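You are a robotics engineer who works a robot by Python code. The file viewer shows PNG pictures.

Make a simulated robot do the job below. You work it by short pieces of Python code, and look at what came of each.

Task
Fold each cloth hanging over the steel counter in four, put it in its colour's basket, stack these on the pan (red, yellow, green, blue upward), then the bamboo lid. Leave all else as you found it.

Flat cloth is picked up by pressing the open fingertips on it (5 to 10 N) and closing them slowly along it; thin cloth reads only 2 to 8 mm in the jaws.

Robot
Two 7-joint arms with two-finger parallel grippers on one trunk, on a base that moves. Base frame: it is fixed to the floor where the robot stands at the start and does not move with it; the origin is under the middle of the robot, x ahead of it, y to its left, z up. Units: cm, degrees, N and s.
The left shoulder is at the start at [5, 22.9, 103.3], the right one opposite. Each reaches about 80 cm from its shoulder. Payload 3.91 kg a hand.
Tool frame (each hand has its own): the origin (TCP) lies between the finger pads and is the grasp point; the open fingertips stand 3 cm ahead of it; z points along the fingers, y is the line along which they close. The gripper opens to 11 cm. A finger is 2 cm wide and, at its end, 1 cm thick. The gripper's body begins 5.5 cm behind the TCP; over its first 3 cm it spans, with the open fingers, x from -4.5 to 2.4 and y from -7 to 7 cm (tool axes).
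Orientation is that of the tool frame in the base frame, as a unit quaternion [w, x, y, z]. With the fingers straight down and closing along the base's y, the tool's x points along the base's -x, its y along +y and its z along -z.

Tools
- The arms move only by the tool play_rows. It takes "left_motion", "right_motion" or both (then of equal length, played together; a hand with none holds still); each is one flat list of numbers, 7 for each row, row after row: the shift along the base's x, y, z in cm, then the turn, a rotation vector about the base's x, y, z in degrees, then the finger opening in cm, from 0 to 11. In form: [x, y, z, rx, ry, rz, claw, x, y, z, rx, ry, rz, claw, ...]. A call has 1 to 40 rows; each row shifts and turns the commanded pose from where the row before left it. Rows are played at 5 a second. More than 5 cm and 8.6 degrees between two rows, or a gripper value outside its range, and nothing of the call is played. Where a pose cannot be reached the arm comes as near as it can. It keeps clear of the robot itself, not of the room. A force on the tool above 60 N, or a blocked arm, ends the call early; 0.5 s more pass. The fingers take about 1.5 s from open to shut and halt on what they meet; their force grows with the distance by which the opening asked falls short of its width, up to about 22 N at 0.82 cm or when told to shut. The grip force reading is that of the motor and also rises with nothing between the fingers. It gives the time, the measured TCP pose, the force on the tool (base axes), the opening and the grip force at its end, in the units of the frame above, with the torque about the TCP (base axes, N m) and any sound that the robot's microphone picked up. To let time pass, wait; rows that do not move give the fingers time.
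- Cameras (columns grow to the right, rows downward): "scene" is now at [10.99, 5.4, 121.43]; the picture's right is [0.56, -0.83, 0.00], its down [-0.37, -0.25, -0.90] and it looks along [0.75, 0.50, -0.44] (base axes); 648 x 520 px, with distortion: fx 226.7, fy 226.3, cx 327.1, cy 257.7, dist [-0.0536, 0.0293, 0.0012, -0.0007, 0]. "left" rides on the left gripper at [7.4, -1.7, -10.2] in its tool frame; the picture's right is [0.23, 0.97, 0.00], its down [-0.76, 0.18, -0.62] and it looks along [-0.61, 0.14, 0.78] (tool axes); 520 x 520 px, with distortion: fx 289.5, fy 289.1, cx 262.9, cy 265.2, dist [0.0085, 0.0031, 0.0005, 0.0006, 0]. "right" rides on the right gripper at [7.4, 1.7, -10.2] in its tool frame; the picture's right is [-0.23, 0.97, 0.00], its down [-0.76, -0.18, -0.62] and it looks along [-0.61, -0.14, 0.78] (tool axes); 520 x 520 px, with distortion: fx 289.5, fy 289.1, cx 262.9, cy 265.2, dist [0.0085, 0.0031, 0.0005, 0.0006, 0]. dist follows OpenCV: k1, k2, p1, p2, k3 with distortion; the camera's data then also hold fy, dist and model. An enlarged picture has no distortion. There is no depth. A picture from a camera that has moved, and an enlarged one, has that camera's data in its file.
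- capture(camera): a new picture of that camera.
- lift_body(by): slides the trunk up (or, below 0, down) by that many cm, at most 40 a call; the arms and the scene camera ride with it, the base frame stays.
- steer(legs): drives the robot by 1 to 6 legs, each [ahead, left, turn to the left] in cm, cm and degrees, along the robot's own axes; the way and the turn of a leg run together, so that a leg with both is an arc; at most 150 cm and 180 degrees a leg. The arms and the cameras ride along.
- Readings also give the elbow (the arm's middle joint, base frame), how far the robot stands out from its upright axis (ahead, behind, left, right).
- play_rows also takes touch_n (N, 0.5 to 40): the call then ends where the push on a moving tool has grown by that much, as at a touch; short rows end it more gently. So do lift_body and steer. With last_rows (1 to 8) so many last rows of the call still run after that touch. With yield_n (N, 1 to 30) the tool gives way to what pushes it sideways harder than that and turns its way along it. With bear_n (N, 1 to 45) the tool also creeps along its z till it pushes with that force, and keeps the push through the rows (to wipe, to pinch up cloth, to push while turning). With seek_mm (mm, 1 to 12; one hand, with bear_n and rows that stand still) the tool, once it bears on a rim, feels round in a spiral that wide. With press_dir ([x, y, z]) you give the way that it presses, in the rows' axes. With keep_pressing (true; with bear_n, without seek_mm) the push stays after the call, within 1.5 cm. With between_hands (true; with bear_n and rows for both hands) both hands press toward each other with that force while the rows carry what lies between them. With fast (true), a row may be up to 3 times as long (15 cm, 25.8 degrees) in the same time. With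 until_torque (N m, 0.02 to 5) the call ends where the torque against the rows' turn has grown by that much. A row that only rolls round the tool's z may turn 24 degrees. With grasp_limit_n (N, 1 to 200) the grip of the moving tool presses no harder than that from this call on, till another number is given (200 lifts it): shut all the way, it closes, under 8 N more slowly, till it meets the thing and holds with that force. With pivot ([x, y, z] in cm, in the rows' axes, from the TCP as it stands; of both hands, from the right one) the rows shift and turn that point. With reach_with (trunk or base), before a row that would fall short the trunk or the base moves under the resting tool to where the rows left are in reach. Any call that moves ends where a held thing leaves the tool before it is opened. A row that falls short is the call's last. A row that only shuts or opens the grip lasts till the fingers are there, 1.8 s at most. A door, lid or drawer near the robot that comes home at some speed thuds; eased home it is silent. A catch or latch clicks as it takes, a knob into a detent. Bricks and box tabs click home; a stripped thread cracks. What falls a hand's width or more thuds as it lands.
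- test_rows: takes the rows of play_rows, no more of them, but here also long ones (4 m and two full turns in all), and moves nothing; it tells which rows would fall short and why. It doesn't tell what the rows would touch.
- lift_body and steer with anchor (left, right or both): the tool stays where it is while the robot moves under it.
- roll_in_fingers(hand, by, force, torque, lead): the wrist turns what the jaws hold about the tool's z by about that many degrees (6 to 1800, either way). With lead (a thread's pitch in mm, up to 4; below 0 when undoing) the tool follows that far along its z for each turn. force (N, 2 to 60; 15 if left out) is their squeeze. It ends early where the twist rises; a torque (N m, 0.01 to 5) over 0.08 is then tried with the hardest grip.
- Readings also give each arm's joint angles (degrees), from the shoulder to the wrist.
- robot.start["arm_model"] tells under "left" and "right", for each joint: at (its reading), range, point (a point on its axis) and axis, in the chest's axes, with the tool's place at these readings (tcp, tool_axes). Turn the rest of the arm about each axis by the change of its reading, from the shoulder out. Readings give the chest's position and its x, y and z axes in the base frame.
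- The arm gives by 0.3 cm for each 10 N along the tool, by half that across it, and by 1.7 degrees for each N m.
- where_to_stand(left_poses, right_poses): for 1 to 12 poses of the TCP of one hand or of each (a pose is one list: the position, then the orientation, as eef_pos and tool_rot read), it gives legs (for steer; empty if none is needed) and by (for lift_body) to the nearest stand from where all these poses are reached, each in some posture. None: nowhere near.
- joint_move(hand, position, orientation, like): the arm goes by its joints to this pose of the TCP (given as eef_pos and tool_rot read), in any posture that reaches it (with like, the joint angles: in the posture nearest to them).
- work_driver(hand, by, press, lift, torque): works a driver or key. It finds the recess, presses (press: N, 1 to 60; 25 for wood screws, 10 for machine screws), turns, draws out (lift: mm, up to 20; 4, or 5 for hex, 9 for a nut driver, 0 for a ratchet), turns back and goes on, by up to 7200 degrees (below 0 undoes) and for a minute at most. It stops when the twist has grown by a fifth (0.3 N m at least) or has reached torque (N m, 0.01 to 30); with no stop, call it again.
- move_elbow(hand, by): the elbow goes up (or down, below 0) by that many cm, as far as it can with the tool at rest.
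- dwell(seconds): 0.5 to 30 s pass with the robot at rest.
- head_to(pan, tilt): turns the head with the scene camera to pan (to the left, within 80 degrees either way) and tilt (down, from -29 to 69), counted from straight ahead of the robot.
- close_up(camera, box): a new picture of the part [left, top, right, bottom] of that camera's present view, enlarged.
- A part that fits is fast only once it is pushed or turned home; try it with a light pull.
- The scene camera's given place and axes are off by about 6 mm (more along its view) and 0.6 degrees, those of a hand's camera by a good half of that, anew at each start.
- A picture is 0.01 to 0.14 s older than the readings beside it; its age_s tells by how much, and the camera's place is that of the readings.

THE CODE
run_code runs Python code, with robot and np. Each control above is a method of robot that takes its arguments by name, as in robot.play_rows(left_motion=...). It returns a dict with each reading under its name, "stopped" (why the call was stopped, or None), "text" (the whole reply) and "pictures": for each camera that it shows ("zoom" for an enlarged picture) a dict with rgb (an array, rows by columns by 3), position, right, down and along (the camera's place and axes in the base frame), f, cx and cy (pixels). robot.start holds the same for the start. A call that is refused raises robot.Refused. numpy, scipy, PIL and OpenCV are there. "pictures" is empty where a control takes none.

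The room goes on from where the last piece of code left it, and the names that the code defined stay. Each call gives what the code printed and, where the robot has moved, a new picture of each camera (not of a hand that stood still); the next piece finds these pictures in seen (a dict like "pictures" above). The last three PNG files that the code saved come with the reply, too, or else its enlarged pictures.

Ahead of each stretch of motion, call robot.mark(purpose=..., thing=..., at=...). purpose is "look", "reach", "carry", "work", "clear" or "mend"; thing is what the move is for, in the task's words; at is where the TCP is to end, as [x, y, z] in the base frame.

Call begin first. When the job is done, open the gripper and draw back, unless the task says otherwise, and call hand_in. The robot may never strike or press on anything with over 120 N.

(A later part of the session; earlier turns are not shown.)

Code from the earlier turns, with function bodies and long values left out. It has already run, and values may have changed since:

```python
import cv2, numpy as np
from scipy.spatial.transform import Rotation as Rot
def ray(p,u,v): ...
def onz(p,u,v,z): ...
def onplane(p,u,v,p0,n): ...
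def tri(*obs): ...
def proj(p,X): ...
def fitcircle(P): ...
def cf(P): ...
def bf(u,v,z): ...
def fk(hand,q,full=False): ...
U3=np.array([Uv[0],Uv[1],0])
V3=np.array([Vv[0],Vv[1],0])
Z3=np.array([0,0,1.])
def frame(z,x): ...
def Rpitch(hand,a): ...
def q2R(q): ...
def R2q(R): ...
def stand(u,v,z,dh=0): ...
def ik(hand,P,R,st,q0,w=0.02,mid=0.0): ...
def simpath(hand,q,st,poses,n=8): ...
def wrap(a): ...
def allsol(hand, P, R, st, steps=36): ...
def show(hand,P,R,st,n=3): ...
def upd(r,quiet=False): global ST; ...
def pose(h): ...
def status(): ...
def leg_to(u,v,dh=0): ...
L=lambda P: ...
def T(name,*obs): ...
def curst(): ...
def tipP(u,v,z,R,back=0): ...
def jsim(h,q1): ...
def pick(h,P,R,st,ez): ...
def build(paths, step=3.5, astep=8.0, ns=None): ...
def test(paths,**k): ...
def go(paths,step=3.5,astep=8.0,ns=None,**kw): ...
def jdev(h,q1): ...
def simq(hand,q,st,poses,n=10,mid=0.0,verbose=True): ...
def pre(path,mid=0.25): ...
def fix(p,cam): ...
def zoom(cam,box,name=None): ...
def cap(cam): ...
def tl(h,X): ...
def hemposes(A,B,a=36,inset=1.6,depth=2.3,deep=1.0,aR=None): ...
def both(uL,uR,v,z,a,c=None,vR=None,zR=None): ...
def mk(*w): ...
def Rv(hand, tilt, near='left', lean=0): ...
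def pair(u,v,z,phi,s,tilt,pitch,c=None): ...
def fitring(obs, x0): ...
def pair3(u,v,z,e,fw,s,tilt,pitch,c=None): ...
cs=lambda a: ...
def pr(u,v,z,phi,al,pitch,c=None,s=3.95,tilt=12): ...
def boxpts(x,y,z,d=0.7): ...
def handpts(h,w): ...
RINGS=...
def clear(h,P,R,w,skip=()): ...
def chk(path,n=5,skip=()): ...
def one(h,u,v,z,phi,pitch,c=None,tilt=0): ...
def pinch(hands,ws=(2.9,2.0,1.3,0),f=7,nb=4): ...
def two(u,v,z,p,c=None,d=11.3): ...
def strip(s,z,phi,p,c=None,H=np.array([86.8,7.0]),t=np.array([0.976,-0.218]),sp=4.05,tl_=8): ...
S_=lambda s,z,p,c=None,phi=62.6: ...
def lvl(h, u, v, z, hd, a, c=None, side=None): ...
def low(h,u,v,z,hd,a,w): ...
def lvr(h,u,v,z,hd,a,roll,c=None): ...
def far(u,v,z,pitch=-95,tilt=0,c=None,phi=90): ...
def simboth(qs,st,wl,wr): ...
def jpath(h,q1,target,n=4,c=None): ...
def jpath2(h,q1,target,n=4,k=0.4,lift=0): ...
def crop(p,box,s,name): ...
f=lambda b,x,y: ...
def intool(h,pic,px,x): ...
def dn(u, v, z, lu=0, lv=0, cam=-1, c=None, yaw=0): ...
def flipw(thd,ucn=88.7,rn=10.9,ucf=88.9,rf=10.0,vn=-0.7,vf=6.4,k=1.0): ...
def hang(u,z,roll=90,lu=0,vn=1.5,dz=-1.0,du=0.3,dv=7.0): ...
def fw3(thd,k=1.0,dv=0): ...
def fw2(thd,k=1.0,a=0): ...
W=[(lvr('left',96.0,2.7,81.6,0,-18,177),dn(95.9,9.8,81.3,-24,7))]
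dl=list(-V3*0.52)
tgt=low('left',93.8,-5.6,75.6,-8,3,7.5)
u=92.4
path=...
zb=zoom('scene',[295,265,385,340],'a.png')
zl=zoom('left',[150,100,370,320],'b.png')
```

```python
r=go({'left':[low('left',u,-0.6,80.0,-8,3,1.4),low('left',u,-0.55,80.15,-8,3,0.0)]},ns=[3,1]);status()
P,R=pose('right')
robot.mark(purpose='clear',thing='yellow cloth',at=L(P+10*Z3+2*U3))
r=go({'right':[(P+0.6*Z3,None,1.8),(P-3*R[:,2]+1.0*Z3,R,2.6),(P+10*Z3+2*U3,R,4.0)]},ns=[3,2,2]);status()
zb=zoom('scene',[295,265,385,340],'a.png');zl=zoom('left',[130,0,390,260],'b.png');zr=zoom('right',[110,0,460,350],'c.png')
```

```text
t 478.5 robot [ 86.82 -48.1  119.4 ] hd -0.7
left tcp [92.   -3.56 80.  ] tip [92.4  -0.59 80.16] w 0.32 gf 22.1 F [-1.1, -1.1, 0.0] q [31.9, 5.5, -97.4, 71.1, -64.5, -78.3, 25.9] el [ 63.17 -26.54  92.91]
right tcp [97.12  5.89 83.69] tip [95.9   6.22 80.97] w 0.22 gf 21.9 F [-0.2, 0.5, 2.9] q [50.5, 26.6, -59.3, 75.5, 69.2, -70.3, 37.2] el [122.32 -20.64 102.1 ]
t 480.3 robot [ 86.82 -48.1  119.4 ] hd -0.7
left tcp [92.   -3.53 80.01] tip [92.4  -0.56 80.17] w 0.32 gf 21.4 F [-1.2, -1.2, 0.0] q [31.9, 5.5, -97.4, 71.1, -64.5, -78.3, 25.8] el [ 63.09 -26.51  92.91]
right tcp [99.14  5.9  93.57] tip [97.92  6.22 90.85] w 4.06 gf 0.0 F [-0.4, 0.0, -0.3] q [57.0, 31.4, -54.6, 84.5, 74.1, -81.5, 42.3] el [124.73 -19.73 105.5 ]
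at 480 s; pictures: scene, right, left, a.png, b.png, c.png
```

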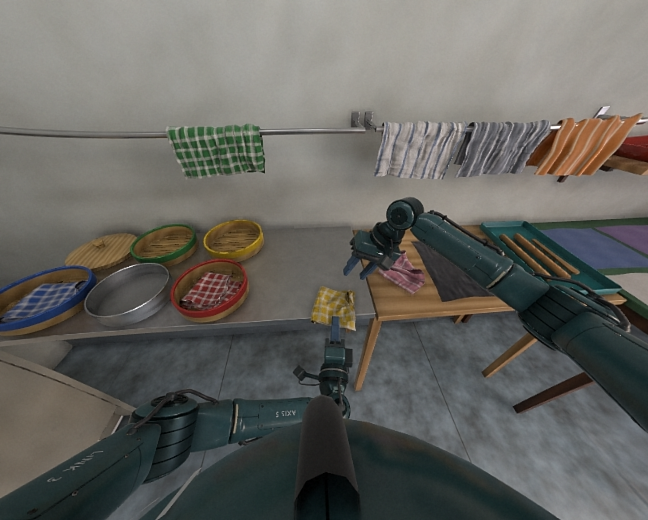

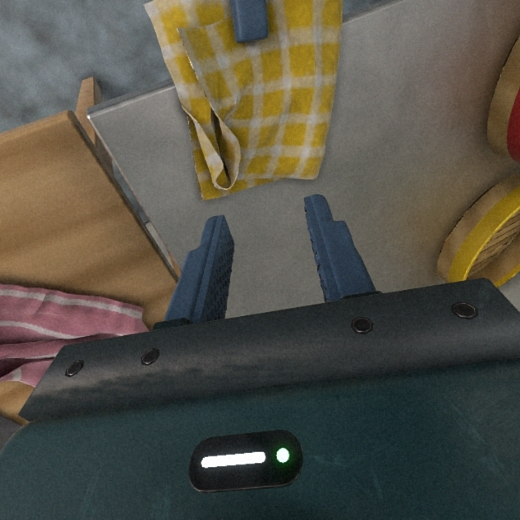

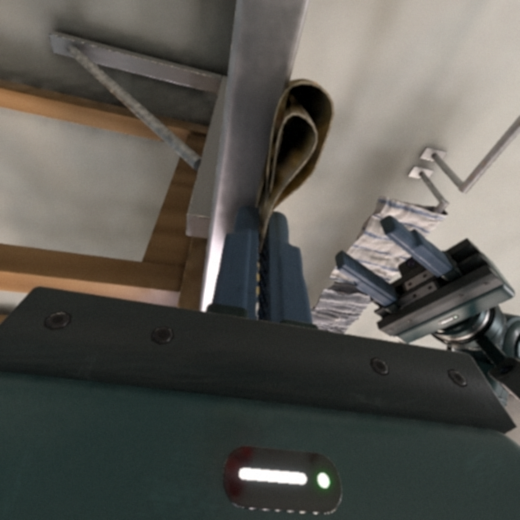

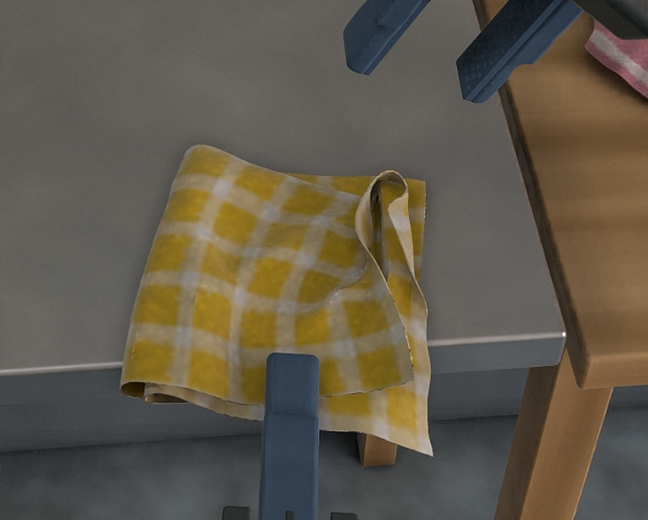

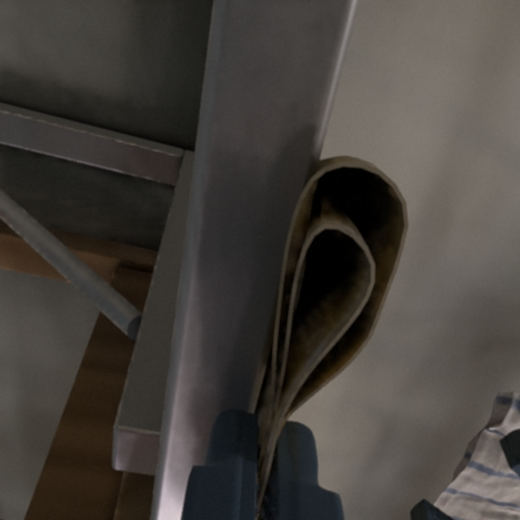

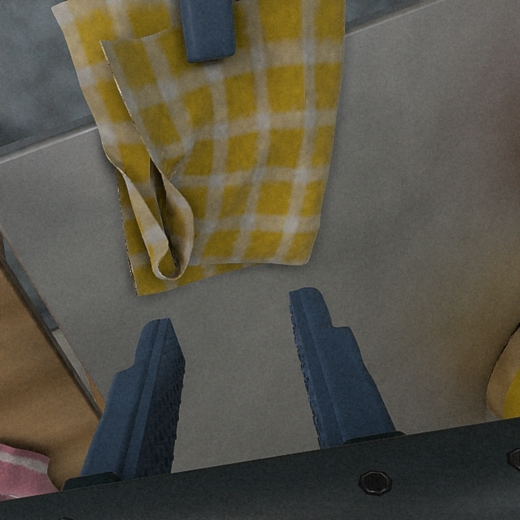

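```python
def basketpath(C,hd,rt=-0.2,fw=3.4):
    f=np.radians(hd);F=np.array([-np.sin(f),np.cos(f)]);Rr=np.array([np.cos(f),np.sin(f)]);C=np.array(C[:2])
    o=[]
    for s,z,a in((12.0,96,-14),(12.0,92.8,-15),(7.3,89.7,-27),(2.8,86.7,-42),(-0.6,84.4,-51),(-fw+0.6,82.7,-56)):
        p=C+s*F-rt*Rr;o.append(lvl('left',p[0],p[1],z,hd,a))
    return o
for hd,S in((-70,(63,-29)),(-65,(66,-29)),(-75,(63,-27))):
    st=stand(*S,119.4);print(hd,S)
    bp=basketpath(RINGS['yellow'],hd)
    simq('left',[60,40,-90,90,0,-60,0],st,[x[:2] for x in bp],mid=0.25)
    print([cf(x[0]+3*x[1][:,2]).round(1).tolist() for x in bp]);print([clear('left',x[0],x[1],0.3) for x in bp])
```

```text
-70 (63, -29)
  left [ 74.  14. -96.  47.  -3.  34. -12.] 0.01 elbow [ 34.6    5.33 110.76] min z 107.3
  left [ 71.  11. -95.  41.  -5.  36. -14.] 0.0 elbow [ 36.1    4.99 108.97] min z 109.0
  left [  76.   18. -106.   51.  -11.   32.   -2.] 0.0 elbow [ 32.44   5.11 111.71] min z 109.2
  left [  85.   19. -120.   57.  -20.   31.   13.] 0.0 elbow [ 31.66   5.65 115.58] min z 112.1
  left [  87.   19. -126.   58.  -28.   32.   22.] 0.0 elbow [ 31.45   5.72 116.81] min z 115.7
  left [  87.   20. -126.   59.  -35.   34.   28.] 0.0 elbow [ 31.1    5.6  116.63] min z 116.6
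[[69.3, 37.1, 96.0], [69.3, 37.1, 92.8], [64.9, 35.5, 89.7], [60.7, 34.0, 86.7], [57.5, 32.8, 84.4], [55.4, 32.1, 82.7]]
[[(9.3, 'yellow'), (8.4, 'yellow')], [(6.1, 'yellow'), (6.2, 'yellow')], [(4.1, 'yellow'), (4.0, 'yellow')], [(5.8, 'top'), (1.7, 'yellow')], [(3.7, 'top'), (1.4, 'yellow')], [(2.1, 'top'), (0.7, 'green')]]
-65 (66, -29)
  left [ 73.  19. -95.  53.  -4.  29. -11.] 0.0 elbow [ 34.79   4.62 110.63] min z 107.3
  left [ 70.  17. -93.  47.  -5.  31. -13.] 0.0 elbow [ 36.11   4.37 108.85] min z 108.9
  left [  77.   23. -106.   57.  -11.   27.   -1.] 0.0 elbow [ 32.77   4.36 112.06] min z 109.1
  left [  86.   23. -122.   62.  -19.   26.   15.] 0.0 elbow [ 32.37   5.01 116.49] min z 112.5
  left [  90.   23. -129.   63.  -26.   28.   25.] 0.0 elbow [ 32.41   5.13 117.96] min z 116.7
  left [  90.   23. -130.   64.  -34.   29.   31.] 0.0 elbow [ 32.15   5.03 117.88] min z 117.9
[[69.0, 38.1, 96.0], [69.0, 38.1, 92.8], [64.7, 36.1, 89.7], [60.6, 34.2, 86.7], [57.5, 32.8, 84.4], [55.5, 31.8, 82.7]]
[[(9.3, 'yellow'), (8.4, 'yellow')], [(6.1, 'yellow'), (6.2, 'yellow')], [(4.1, 'yellow'), (4.0, 'yellow')], [(5.8, 'top'), (1.7, 'yellow')], [(3.7, 'top'), (1.4, 'yellow')], [(2.1, 'top'), (1.1, 'green')]]
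-75 (63, -27)
  left [ 74.  17. -97.  53.  -4.  35. -12.] 0.0 elbow [ 32.99   7.03 110.94] min z 107.3
  left [ 71.  15. -96.  48.  -6.  38. -14.] 0.0 elbow [ 34.26   6.73 109.12] min z 109.1
  left [  76.   20. -106.   56.  -12.   34.   -4.] 0.0 elbow [ 31.18   6.79 111.89] min z 109.4
  left [  85.   21. -119.   60.  -22.   33.   11.] 0.0 elbow [ 30.52   7.31 115.67] min z 112.3
  left [  87.   21. -124.   62.  -30.   34.   19.] 0.0 elbow [ 30.34   7.38 116.85] min z 115.8
  left [  87.   22. -125.   62.  -37.   36.   24.] 0.0 elbow [ 30.03   7.26 116.65] min z 116.6
[[69.6, 36.1, 96.0], [69.6, 36.1, 92.8], [65.1, 34.9, 89.7], [60.8, 33.7, 86.7], [57.5, 32.9, 84.4], [55.3, 32.3, 82.7]]
[[(9.3, 'yellow'), (8.4, 'yellow')], [(6.1, 'yellow'), (6.2, 'yellow')], [(4.1, 'yellow'), (4.0, 'yellow')], [(5.8, 'top'), (1.7, 'yellow')], [(3.7, 'top'), (1.4, 'yellow')], [(2.1, 'top'), (0.4, 'green')]]
at 480 s; pictures: none, as the robot has not moved
```

```python
STG=(63.5,-28);du=86.82-STG[0];dv=-48.1-STG[1]
st=curst()
tR=lvl('right',73.6+du,23+dv,108.8,0,26,4.3);qR=pick('right',tR[0],tR[1],st,111)[1];print(qR)
pl_=[lvl('left',91.3,-1.1,85,-8,3),lvl('left',83,3,93.5,-14,0),lvl('left',79,9,96,-40,-8),lvl('left',61+du,34+dv,96,-70,-13)]
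path={'left':pl_,'right':[(None,None,None)]+jpath2('right',qR,tR,3,0.4)}
pre(path);chk(path);r=test(path,astep=8.4)
def gap(path,n=5):
    cur={h:pose(h) for h in path};o=[]
    for i in range(len(path['left'])):
        m=99;nx={h:(cur[h][0] if path[h][i][0] is None else path[h][i][0],cur[h][1] if path[h][i][1] is None else path[h][i][1]) for h in path}
        for k in range(1,n+1):
            Q={}
            for h in path:
                P,R=cur[h];P1,R1=nx[h];Rk=Rot.from_rotvec(Rot.from_matrix(R1@R.T).as_rotvec()*k/n).as_matrix()@R
                Q[h]=np.vstack(handpts(h,4))[::3]@Rk.T+P+(P1-P)*k/n
            from scipy.spatial import cKDTree
            m=min(m,cKDTree(Q['left']).query(Q['right'])[0].min())
        o.append(round(m,1));cur=nx
    print('hand gap',o)
gap(path)
```

```text
[  72.79   31.75 -112.93  116.39  -52.89 -100.96   17.59]
  left [ 32.  11. -93.  86. -64. -78.  16.] 0.0 elbow [ 59.91 -26.51  93.2 ] min z 92.9
  left [ 40.  33. -86. 110. -51. -66.   8.] 0.0 elbow [ 48.85 -25.04  98.78] min z 93.6
  left [ 54.  50. -82. 105. -44. -17.  19.] 0.0 elbow [ 41.7  -25.01 106.88] min z 99.7
  left [ 56.  31. -65.  69. -43.  38.   8.] 0.0 elbow [ 49.57 -19.45 104.66] min z 104.3
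  right [ 58.  32. -56.  84.  75. -81.  42.] 0.0 elbow [124.95 -19.64 105.94] min z 105.5
  right [ 72.  29. -82. 101.  39. -95.  43.] 0.0 elbow [123.05 -16.36 111.03] min z 106.5
  right [  83.   24. -109.  113.    3. -107.   38.] 0.0 elbow [120.93 -14.51 114.96] min z 111.4
  right [  87.   24. -129.  116.  -41. -112.   28.] 0.0 elbow [121.31 -14.46 116.57] min z 115.2
left [((-0.0, 'top'), (20.5, 'red')), ((5.5, 'top'), (11.0, 'red')), ((12.3, 'red'), (6.6, 'red')), ((12.3, 'red'), (6.3, 'red'))]
right [((9.5, 'top'), (15.4, 'top')), ((10.3, 'top'), (17.1, 'top')), ((13.3, 'top'), (17.1, 'top')), ((19.3, 'top'), (29.9, 'red'))]
22 rows: every row is in reach
hand gap [np.float64(8.3), np.float64(7.9), np.float64(8.1), np.float64(15.0)]
at 480 s; pictures: scene
```

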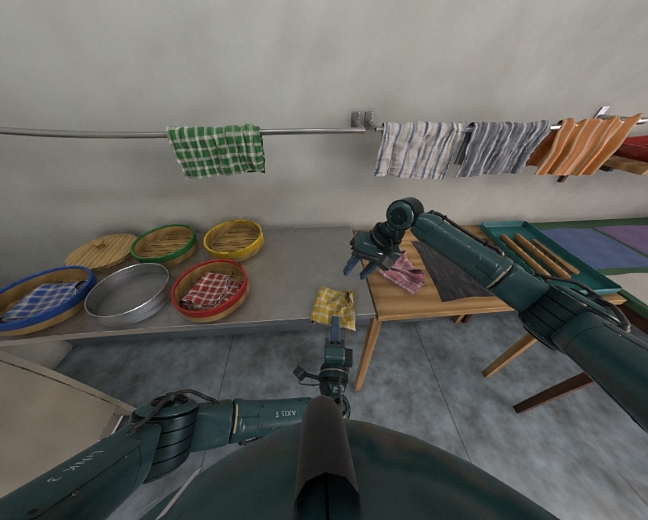

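```python
tR=lvl('right',73.6+du,23+dv,108.8,0,20,4.3);qR=pick('right',tR[0],tR[1],st,111)[1]
pl_[0]=lvl('left',91.3,-1.4,85,-8,3)
path={'left':pl_,'right':[(None,None,None)]+jpath2('right',qR,tR,3,0.4)}
robot.mark(purpose='carry',thing='yellow cloth',at=L(basketpath(RINGS['yellow'],-73)[-1][0]))
r=go(path,step=[2.2,3.2,3.5,3.5],astep=8.4);status()
zl=zoom('left',[0,0,400,400],'b.png');zb=zoom('scene',[240,200,380,320],'a.png')
```

```text
t 485.2 robot [ 86.82 -48.1  119.44] hd -0.7
left tcp [81.56 12.9  96.64] tip [84.31 13.89 95.96] w 0.32 gf 22.7 F [-1.0, -1.2, -0.4] q [50.4, 28.7, -54.2, 68.7, -55.3, 41.7, 13.9] el [ 50.73 -20.27 102.51]
right tcp [ 96.86   0.06 107.76] tip [ 96.86   2.88 108.77] w 4.34 gf 0.1 F [-0.7, -0.4, -0.6] q [81.5, 29.9, -119.4, 120.7, -40.8, -104.6, 20.9] el [123.96 -16.   114.4 ]
at 486 s; pictures: scene, right, left, b.png, a.png
```

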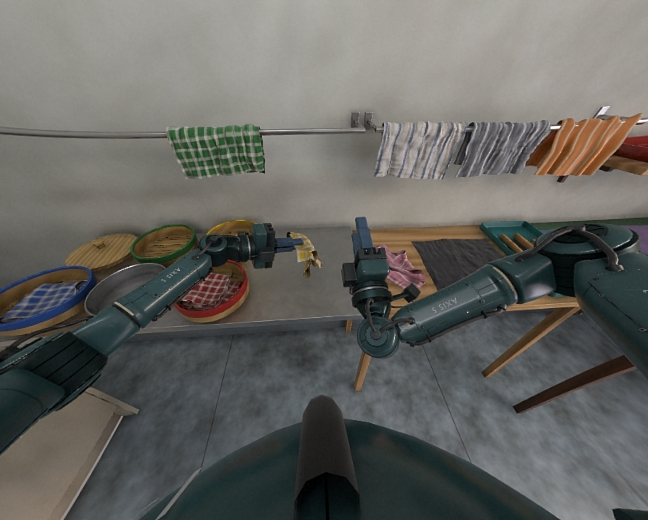

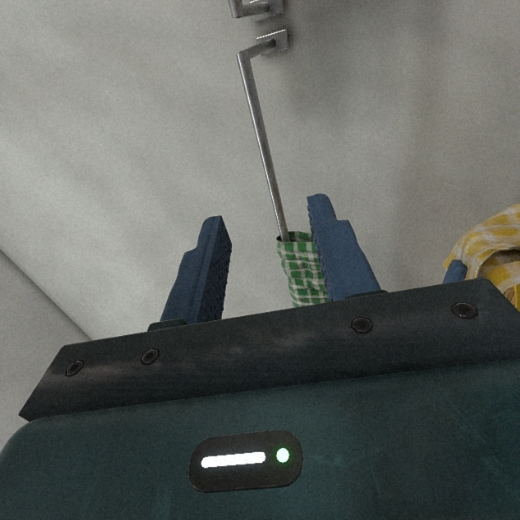

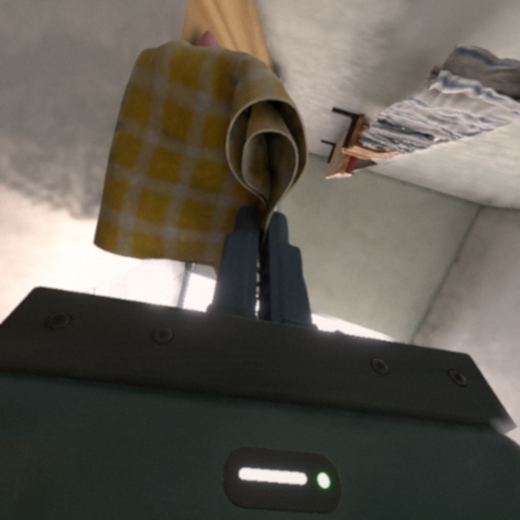

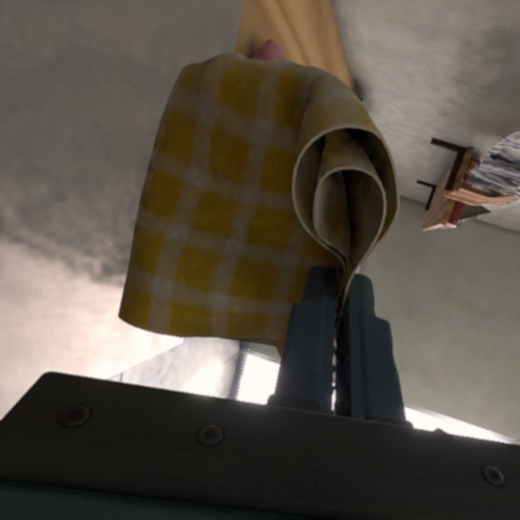

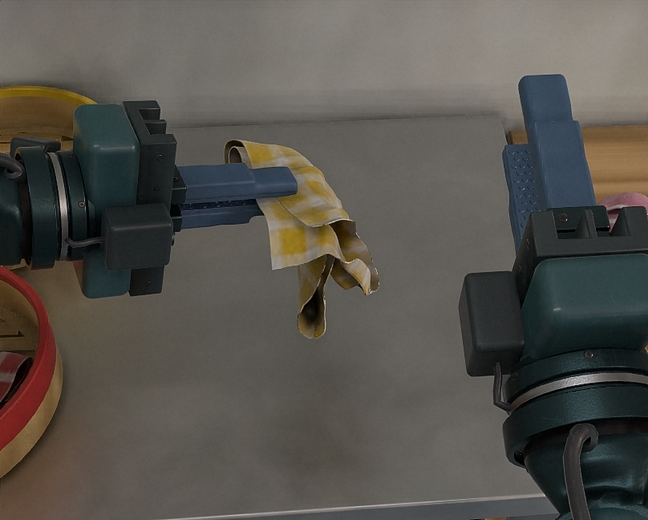

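```python
T('low corner',(zl,119,317),(zb,312,338))
r=upd(robot.steer(legs=[leg_to(64.5,-28.5)]));status()
ps=cap('scene');zl=zoom('left',[0,0,400,400],'b.png');zb=zoom('scene',[240,200,400,330],'a.png');zg=zoom('scene',[215,95,415,235],'c.png')
```

```text
low corner [85.26  9.52 86.43] [0.14, 0.14]
t 488.5 robot [ 65.02 -28.46 119.45] hd -0.5
left tcp [59.75 32.29 96.66] tip [62.5  33.28 95.99] w 0.32 gf 21.7 F [-1.3, -0.9, -0.1] q [50.6, 28.5, -54.1, 68.3, -55.2, 42.3, 13.5] el [ 29.06  -0.87 102.59]
right tcp [ 75.11  19.55 107.78] tip [ 75.1   22.37 108.81] w 4.34 gf 0.1 F [-0.4, 0.0, -0.3] q [81.5, 29.9, -119.5, 120.5, -41.1, -104.6, 21.0] el [102.14   3.53 114.4 ]
at 489 s; pictures: scene, right, left, b.png, a.png, c.png
```

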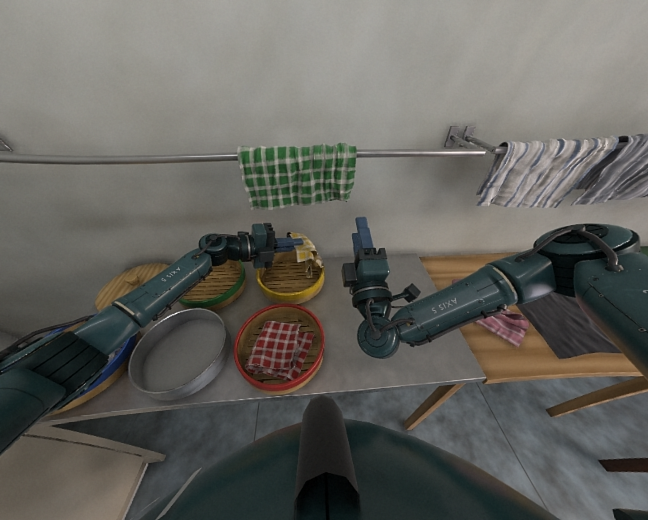

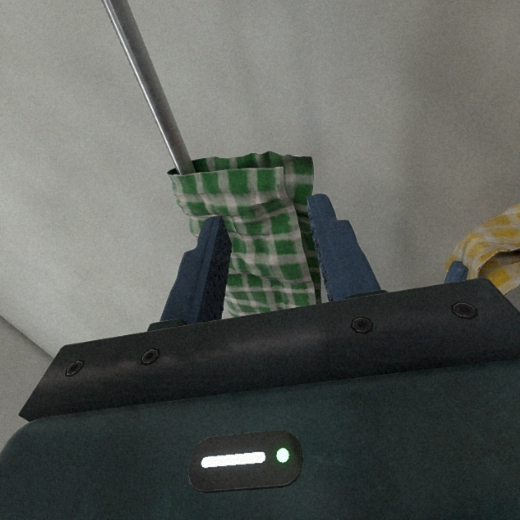

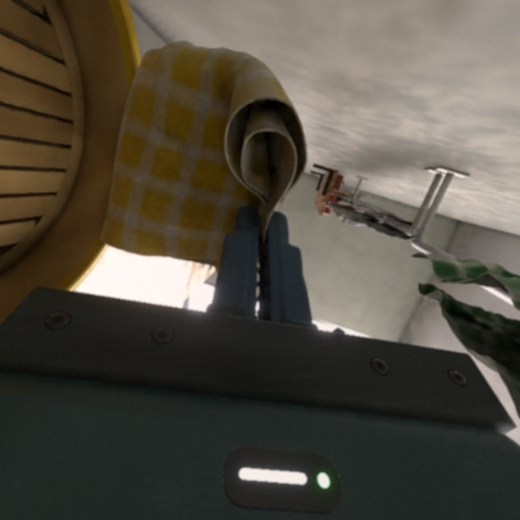

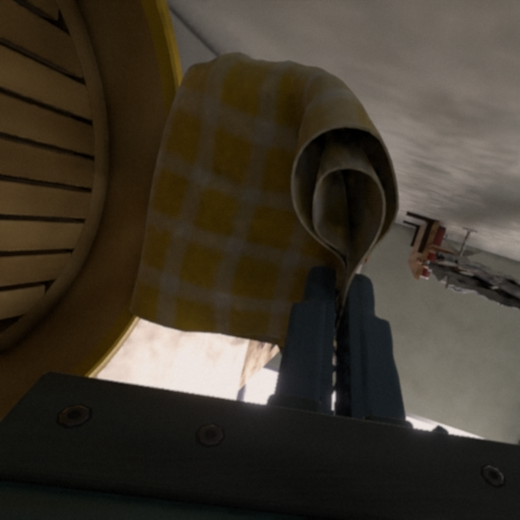

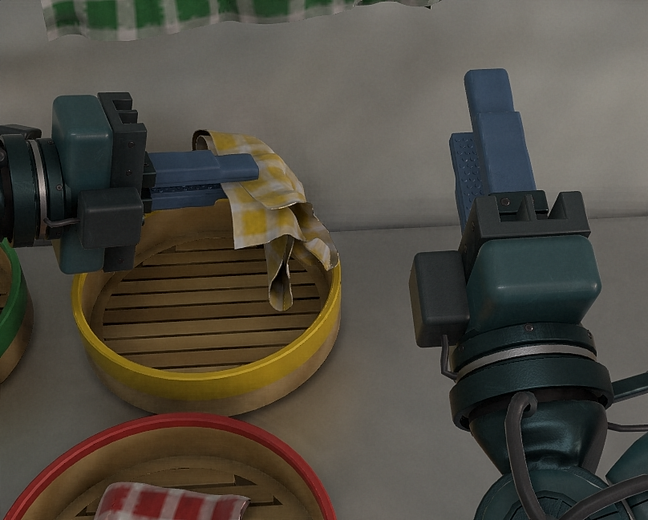

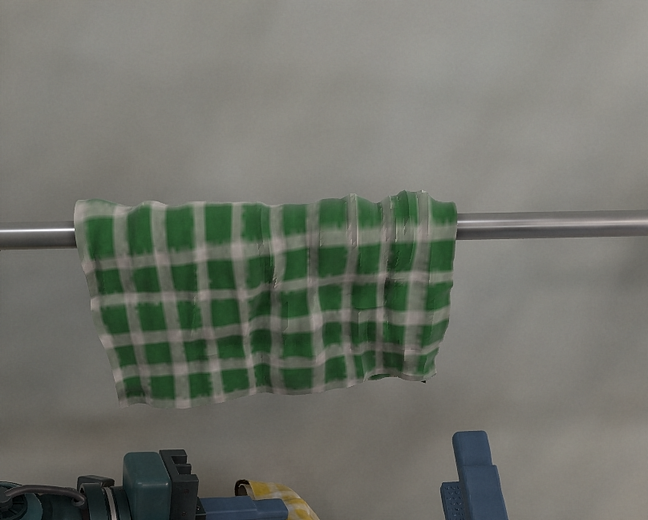

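```python
pts=[(76,300),(82,335),(115,362),(170,376),(230,372),(285,352),(322,320),(337,280),(85,268)]
Q=np.array([cf(onz(zb,*p,85.5))[:2] for p in pts]);print(fitcircle(Q))
hd=-70
wp=[(68.3,34.5,95.6,-14),(68.7,34.5,93.0,-15),(64.8,33.8,89.7,-27),(60.6,33.1,86.7,-42),(57.4,32.6,84.4,-52),(55.4,32.1,82.7,-58)]
path={'left':[lvl('left',a,b,c,hd,d) for a,b,c,d in wp]}
pre(path);chk(path)
r=go({'left':path['left'][:2]},step=[3,1.6])
z1=zoom('scene',[260,210,380,310],'c.png')
r=go({'left':path['left'][2:5]},step=[2.2,2.2,1.8]);status()
zb=zoom('scene',[240,220,340,310],'a.png');zl=zoom('left',[60,0,420,360],'b.png')
```

```text
(array([58.24, 33.75]), np.float64(10.072658815030044), np.float64(0.1647027402989154))
  left [ 54.  21. -58.  63. -58.  38.  16.] 0.0 elbow [ 33.13   1.27 102.89] min z 102.6
  left [ 53.  18. -58.  59. -58.  39.  12.] 0.0 elbow [ 34.22   1.12 102.11] min z 102.1
  left [ 57.  24. -67.  62. -65.  40.  24.] 0.0 elbow [ 31.36   1.46 104.31] min z 102.3
  left [ 64.  28. -77.  63. -74.  44.  36.] 0.0 elbow [ 29.84   2.34 107.23] min z 104.6
  left [ 67.  28. -82.  62. -79.  49.  41.] 0.0 elbow [ 29.64   2.82 108.52] min z 107.4
  left [ 68.  28. -84.  61. -82.  52.  44.] 0.0 elbow [ 29.71   3.01 108.9 ] min z 108.6
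left [((8.9, 'yellow'), (6.0, 'yellow')), ((6.3, 'yellow'), (4.8, 'yellow')), ((4.3, 'yellow'), (3.3, 'yellow')), ((4.6, 'yellow'), (1.5, 'yellow')), ((3.7, 'top'), (1.2, 'yellow')), ((2.1, 'top'), (0.9, 'green'))]
t 494.0 robot [ 64.99 -28.44 119.45] hd -0.5
left tcp [55.71 31.9  86.72] tip [57.44 32.51 84.35] w 0.32 gf 21.6 F [-0.4, -0.8, 0.5] q [67.0, 27.9, -82.1, 61.9, -78.5, 49.3, 41.5] el [ 29.69   2.93 108.62]
right tcp [ 75.12  19.57 107.79] tip [ 75.1   22.39 108.82] w 4.34 gf 0.2 F [-0.4, -0.1, -0.4] q [81.5, 29.9, -119.5, 120.5, -41.1, -104.6, 21.0] el [102.14   3.53 114.4 ]
at 494 s; pictures: scene, left, c.png, a.png, b.png
```

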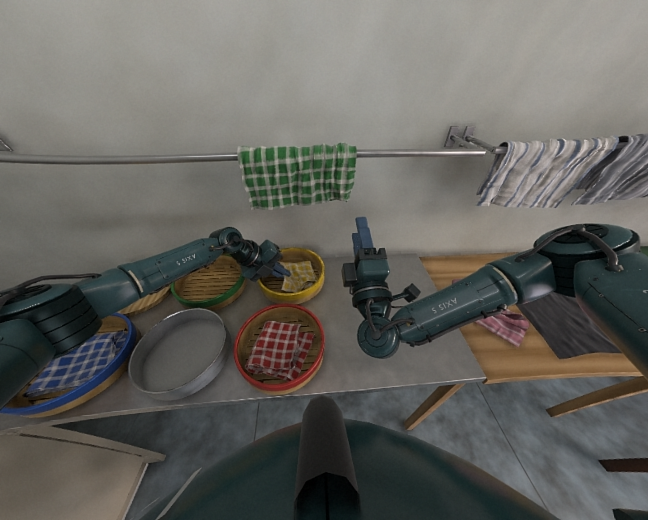

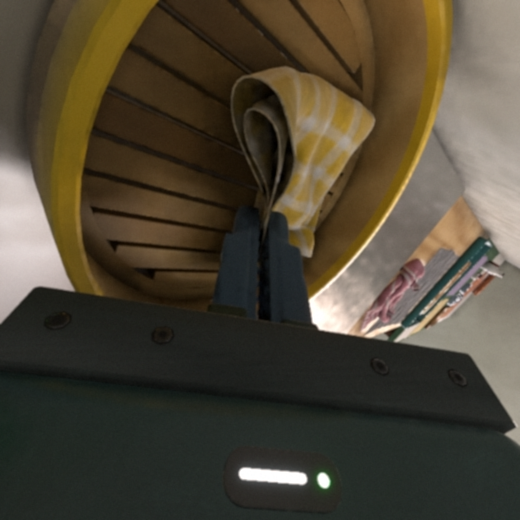

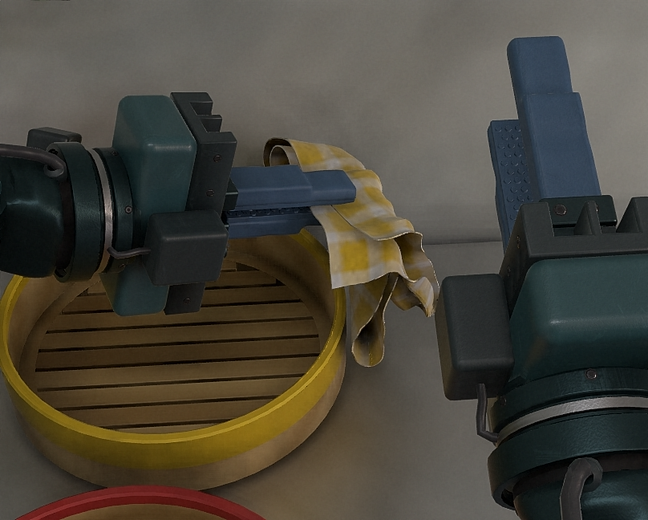

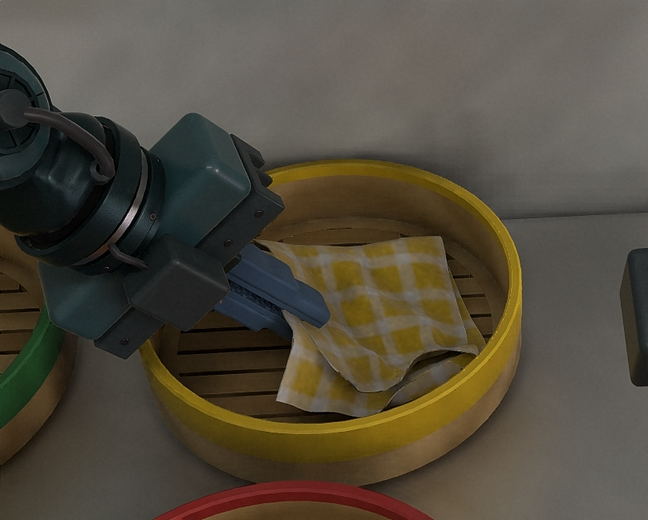

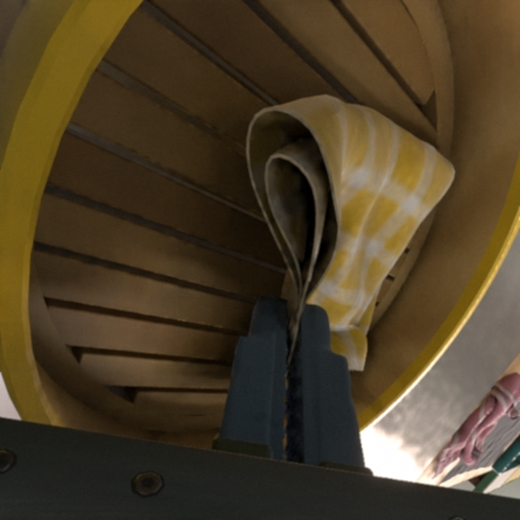

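```python
P,R,_=lvl('left',55.5,32.8,82.7,hd,-58)
path={'left':[(P,R,None),(P,R,1.8),(P-2.5*R[:,2],R,2.0),(P-5*R[:,2],R,2.2),(P-8*R[:,2]-1*V3,R,3)]}
chk(path)
r=go({'left':path['left'][:1]},step=1.5)
robot.mark(purpose='clear',thing='yellow cloth',at=L(P-8*R[:,2]))
r=go({'left':path['left'][1:]},step=[1,1.5,1.5,3],ns=[3,0,0,0]);status()
zb=zoom('scene',[240,220,340,310],'a.png');zl=zoom('left',[60,0,420,360],'b.png');zr=zoom('right',[150,60,390,300],'c.png')
```

```text
left [((2.1, 'top'), (0.9, 'green')), ((1.7, 'top'), (0.9, 'green')), ((1.9, 'yellow'), (1.0, 'green')), ((1.9, 'yellow'), (3.0, 'green')), ((2.1, 'yellow'), (5.2, 'green'))]
t 497.7 robot [ 64.99 -28.44 119.45] hd -0.5
left tcp [49.97 29.75 91.96] tip [51.46 30.28 89.41] w 3.04 gf 0.0 F [-0.5, -1.0, 0.4] q [73.4, 38.6, -83.7, 74.4, -80.8, 57.1, 48.6] el [ 24.6    1.22 112.41]
right tcp [ 75.11  19.56 107.8 ] tip [ 75.1   22.38 108.83] w 4.34 gf 0.0 F [-0.4, -0.2, -0.3] q [81.5, 29.9, -119.5, 120.5, -41.1, -104.6, 21.0] el [102.14   3.53 114.4 ]
at 498 s; pictures: scene, left, a.png, b.png, c.png
```

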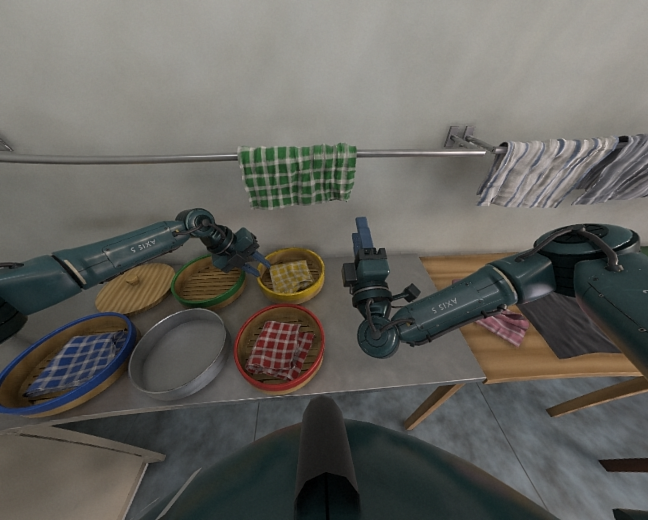

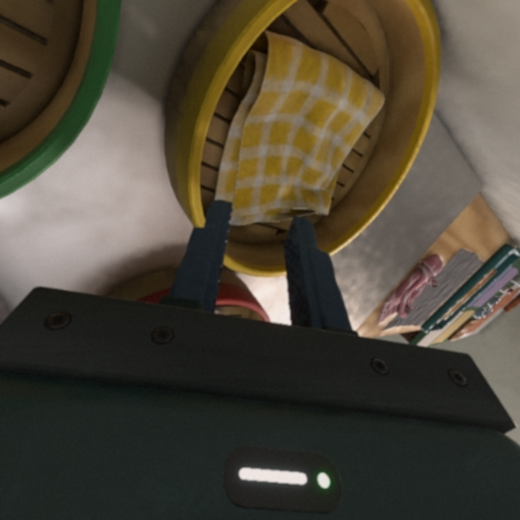

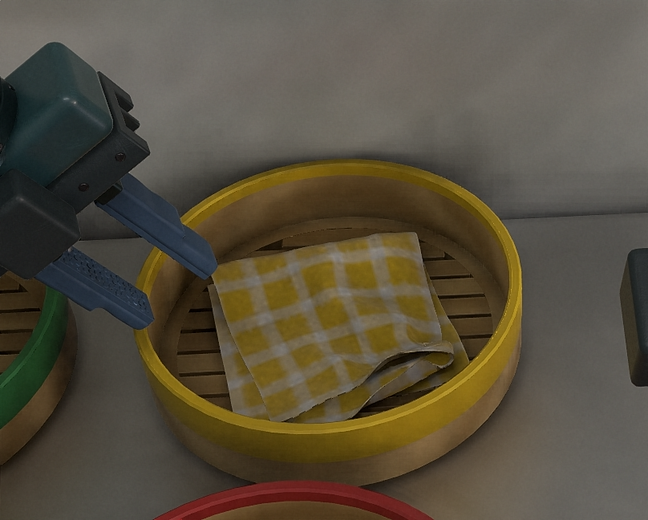

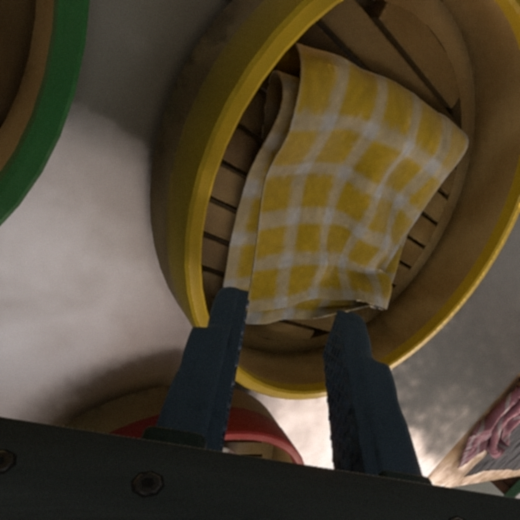

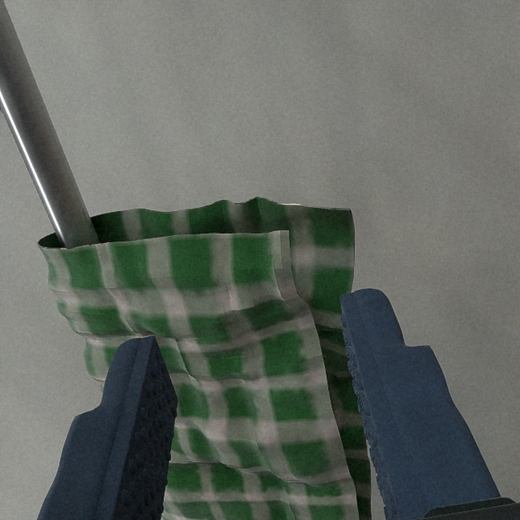

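```python
zg=zoom('scene',[230,130,370,230],'a.png');zg2=zoom('scene',[325,180,365,212],'b.png')
```

```text
at 498 s; pictures: a.png, b.png
```

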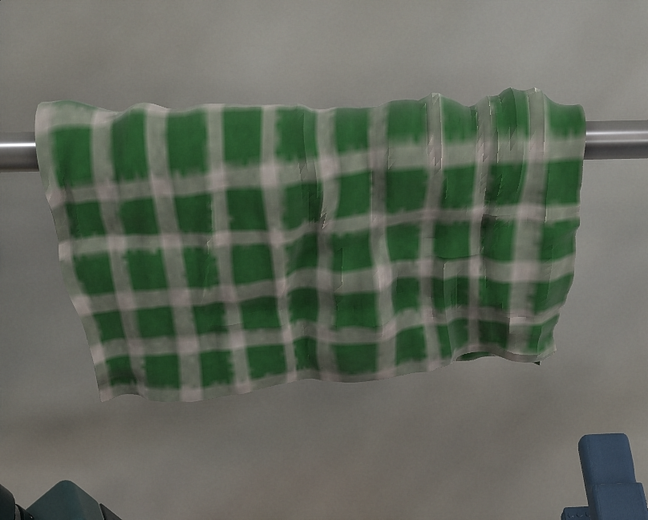

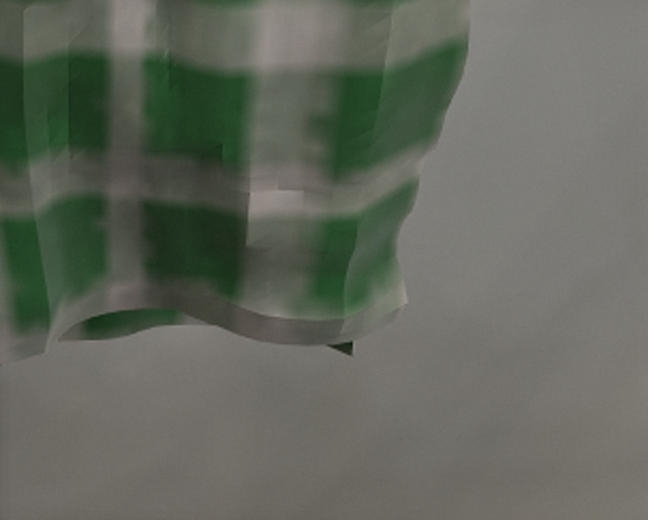

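```python
B=T('FR',(zr,288,230),(zg2,408,303));T('BR',(zr,352,209),(zg2,353,356))
print('front hem R',[cf(onplane(zr,*p,bf(u,0,0),U3)).round(1).tolist() for p,u in(((292,270),B[0]-1),((297,292),B[0]-1.5),((312,315),B[0]-2.5))])
T('hem R2',(zr,297,292),(zg2,300,345))
print(cf(onplane(zg,101,401,bf(0,30,0),V3)))
st=curst()
tL=lvl('left',53.6,24.6,108.4,0,28,4.3);qL=pick('left',tL[0],tL[1],st,111);print(qL);qL=qL[1]
jsim('left',qL)
path={'left':[lvl('left',50,26,97,-45,-35,3.5),lvl('left',51,23,103,-20,-5,4),tL]}
pre(path);chk(path);r=test(path,astep=8.4)
```

```text
FR [ 74.77  30.49 110.5 ] [0.02, 0.02]
BR [ 74.43  32.45 108.68] [0.13, 0.13]
front hem R [[73.8, 29.5, 110.3], [73.3, 28.9, 110.0], [72.3, 29.1, 109.7]]
hem R2 [ 72.99  29.58 110.31] [0.07, 0.07]
[ 51.83  30.   108.83]
(np.float64(16.4314582416811), array([  73.15,   34.03, -113.48,  112.07,  -54.31,  -98.57,   22.28]), array([ 26.61,   2.08, 110.94]))
  tip [51.51 30.27 89.43] wrist [ 40.6   26.35 108.12] elbow [ 24.64   1.23 112.39]
  tip [57.38 32.   91.51] wrist [ 43.24  24.52 106.61] elbow [ 24.91   1.36 112.2 ]
  tip [62.   32.72 94.65] wrist [ 45.63  22.4  105.1 ] elbow [ 25.17   1.48 112.01]
  tip [64.93 32.66 98.32] wrist [ 47.73  20.   103.62] elbow [ 25.42   1.6  111.82]
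  tip [ 65.93  32.03 101.97] wrist [ 49.54  17.36 102.21] elbow [ 25.67   1.71 111.64]
  tip [ 65.02  30.98 105.08] wrist [ 51.04  14.51 100.92] elbow [ 25.91   1.81 111.46]
  tip [ 62.4   29.5  107.27] wrist [52.21 11.5  99.77] elbow [ 26.15   1.91 111.28]
  tip [ 58.44  27.45 108.36] wrist [53.07  8.37 98.82] elbow [ 26.38   2.   111.11]
  tip [ 53.6   24.6  108.41] wrist [53.61  5.17 98.08] elbow [ 26.61   2.08 110.94]
  left [  66.   61.  -79.  110. -110.   30.   97.] 0.0 elbow [ 16.13  -7.87 113.  ] min z 112.5
  left [  -1.   13.   -9.  130. -163.   40.   89.] 0.01 elbow [ 35.69 -21.96  89.12] min z 89.1
  left [  -4.  -14.  -12.  112. -161.   -9.   53.] 0.0 elbow [ 50.09 -23.4   89.39] min z 88.4
left [((3.8, 'yellow'), (7.9, 'green')), ((10.3, 'yellow'), (10.3, 'pan')), ((14.7, 'red'), (6.6, 'red'))]
15 rows: left hand would fall short: row 12, 13, 14, 15 (row 12: the arm would meet the robot's body; short by 0.7 cm and 5.0 degrees; another posture of the arm reaches the last pose; with reach_with the robot looks for a place from which the rows are in reach)
at 498 s; pictures: scene
```

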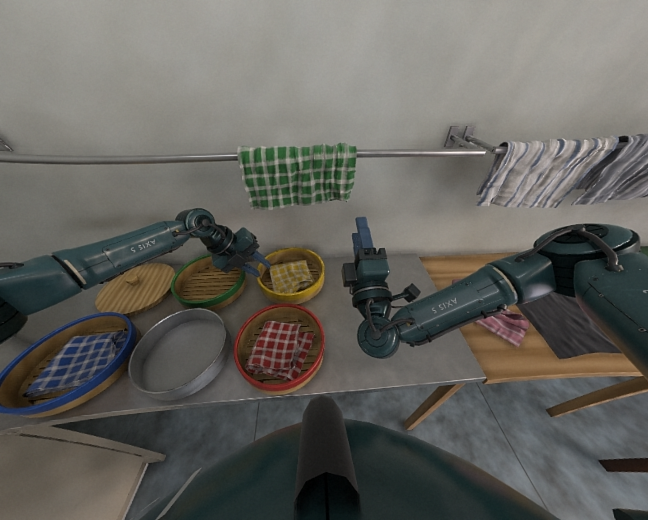

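```python
robot.mark(purpose='reach',thing='green cloth',at=L(lvl('left',53.4,31,111.3,0,40)[0]))
r0=cap('right')
r=upd(robot.steer(legs=[leg_to(64,-36.5)]));status()
st=curst()
tL=lvl('left',53.5,24.8,108.3,0,30,4.3);tR=lvl('right',73.3,24.8,108.8,0,32,4.0)
qL=pick('left',tL[0],tL[1],st,110)[1];print(qL);jsim('left',qL)
pl_=jpath2('left',qL,tL,5,0.85)
path={'left':pl_,'right':[(None,None,None)]*3+[lvl('right',74.2,20,108.8,0,26,4.2),tR]}
pre(path);chk(path);gap(path);r=test(path,astep=8.4)
```

```text
t 499.1 robot [ 64.36 -35.96 119.44] hd 0.1
left tcp [48.47 21.79 91.98] tip [49.95 22.34 89.43] w 3.04 gf 0.0 F [-0.5, -0.5, 0.4] q [73.4, 38.6, -83.7, 74.4, -80.8, 57.1, 48.6] el [ 23.43  -6.92 112.41]
right tcp [ 73.71  11.88 107.81] tip [ 73.66  14.7  108.84] w 4.34 gf 0.0 F [-0.6, -0.6, -0.1] q [81.5, 29.9, -119.5, 120.5, -41.1, -104.6, 21.0] el [100.98  -3.86 114.41]
[  69.75   28.5  -104.36   92.96  -55.44  -85.48   28.79]
  tip [50.05 22.34 89.44] wrist [ 39.18  18.3  108.13] elbow [ 23.48  -6.99 112.39]
  tip [55.16 24.93 91.27] wrist [ 41.4   17.26 106.63] elbow [ 24.05  -6.7  111.99]
  tip [59.13 26.88 94.05] wrist [ 43.52  16.06 105.15] elbow [ 24.62  -6.42 111.6 ]
  tip [61.68 28.2  97.38] wrist [ 45.52  14.68 103.7 ] elbow [ 25.2   -6.17 111.2 ]
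  tip [ 62.67  28.92 100.78] wrist [ 47.4   13.16 102.29] elbow [ 25.79  -5.93 110.81]
  tip [ 62.12  29.01 103.84] wrist [ 49.14  11.49 100.94] elbow [ 26.38  -5.72 110.41]
  tip [ 60.2   28.43 106.24] wrist [50.75  9.68 99.66] elbow [ 26.97  -5.52 110.02]
  tip [ 57.2   27.07 107.74] wrist [52.2   7.77 98.44] elbow [ 27.57  -5.34 109.63]
  tip [ 53.51  24.8  108.31] wrist [53.51  5.75 97.31] elbow [ 28.17  -5.18 109.24]
  left [ 66.  38. -77.  80. -83.  34.  46.] 0.0 elbow [ 23.72  -7.87 109.4 ] min z 109.4
  left [ 60.  36. -74.  84. -91.  10.  50.] 0.0 elbow [ 24.41  -8.68 106.71] min z 106.7
  left [  35.   23.  -41.   88. -127.    6.   61.] 0.01 elbow [ 30.46 -13.53  96.49] min z 96.5
  left [  21.    6.  -23.   91. -135.   -3.   48.] 0.0 elbow [ 39.04 -18.44  91.3 ] min z 91.3
  left [  14.   -6.  -17.   93. -132.  -20.   34.] 0.0 elbow [ 44.91 -22.12  90.01] min z 90.0
  right [  75.   33. -112.  120.  -46. -100.   16.] 0.0 elbow [102.23  -5.22 111.61] min z 111.6
  right [  69.   34. -106.  120.  -49.  -96.   13.] 0.0 elbow [102.96  -6.45 109.37] min z 109.4
  right [  64.   35. -101.  120.  -52.  -93.   10.] 0.0 elbow [103.37  -7.54 107.55] min z 107.6
  right [ 62.  33. -96. 107. -57. -85.  16.] 0.0 elbow [102.34  -7.38 106.56] min z 106.6
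  right [ 61.  27. -92.  91. -64. -80.  24.] 0.0 elbow [ 99.37  -6.28 105.52] min z 105.5
left [((3.9, 'red'), (6.5, 'red')), ((6.1, 'yellow'), (6.5, 'red')), ((10.8, 'yellow'), (7.3, 'red')), ((13.7, 'red'), (7.7, 'red')), ((15.1, 'red'), (5.8, 'red'))]
right [((17.9, 'red'), (12.9, 'red')), ((17.9, 'red'), (12.9, 'red')), ((17.9, 'red'), (12.9, 'red')), ((17.5, 'red'), (10.5, 'red')), ((17.4, 'red'), (6.3, 'red'))]
hand gap [np.float64(18.2), np.float64(15.6), np.float64(14.2), np.float64(11.6), np.float64(10.7)]
15 rows: every row is in reach
at 499 s; pictures: scene, right, left
```

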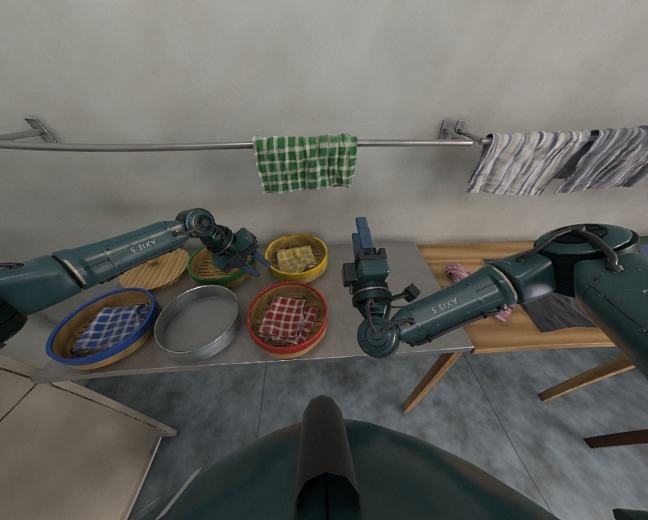

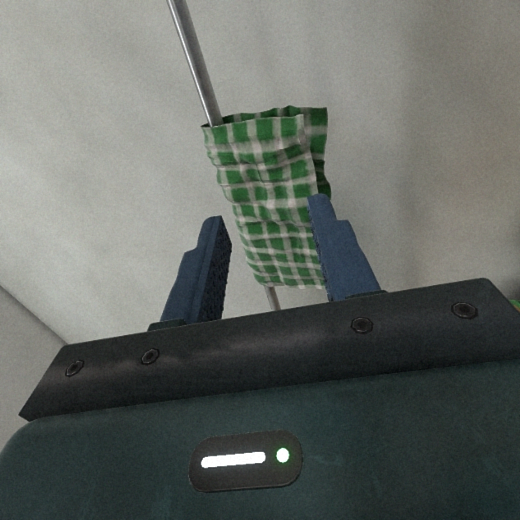

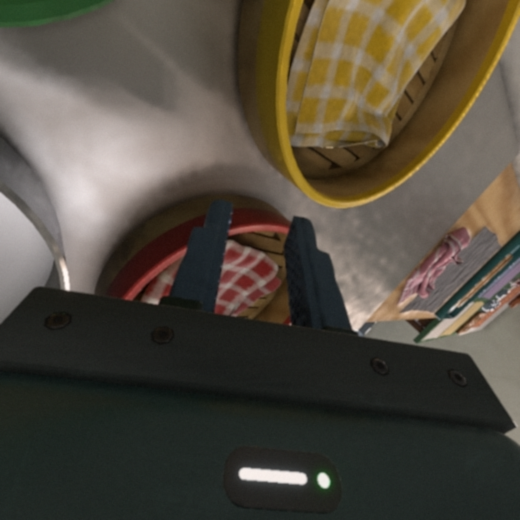

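```python
tL=lvl('left',53.5,23.3,108.0,0,30);qL=pick('left',tL[0],tL[1],st,110)[1];print(jdev('left',qL))
r=upd(robot.joint_move(hand='left',position=L(tL[0]),orientation=[float(x) for x in R2q(tL[1])],like=[float(x) for x in qL]));status()
l1=cap('left');r1=cap('right')
path={'left':[lvl('left',53.5,26.3,108.3,0,35,4.3)],'right':[lvl('right',73.2,26.0,108.8,0,37,4.0)]}
chk(path);r=go(path,step=3.2);status()
zl=zoom('left',[130,90,370,330],'b.png');zr=zoom('right',[160,90,400,330],'c.png');zb=zoom('scene',[235,110,385,220],'a.png')
```

```text
(np.float64(10.4), 0, np.float64(28.2))
Traceback (most recent call last):
  File "code223", line 2, in <module>
    r=upd(robot.joint_move(hand='left',position=L(tL[0]),orientation=[float(x) for x in R2q(tL[1])],like=[float(x) for x in qL]));status()
          ~~~~~~~~~~~~~~~~^^^^^^^^^^^^^^^^^^^^^^^^^^^^^^^^^^^^^^^^^^^^^^^^^^^^^^^^^^^^^^^^^^^^^^^^^^^^^^^^^^^^^^^^^^^^^^^^^^^^^^
Refused: it found no way there; nothing moved
at 499 s; pictures: scene
```

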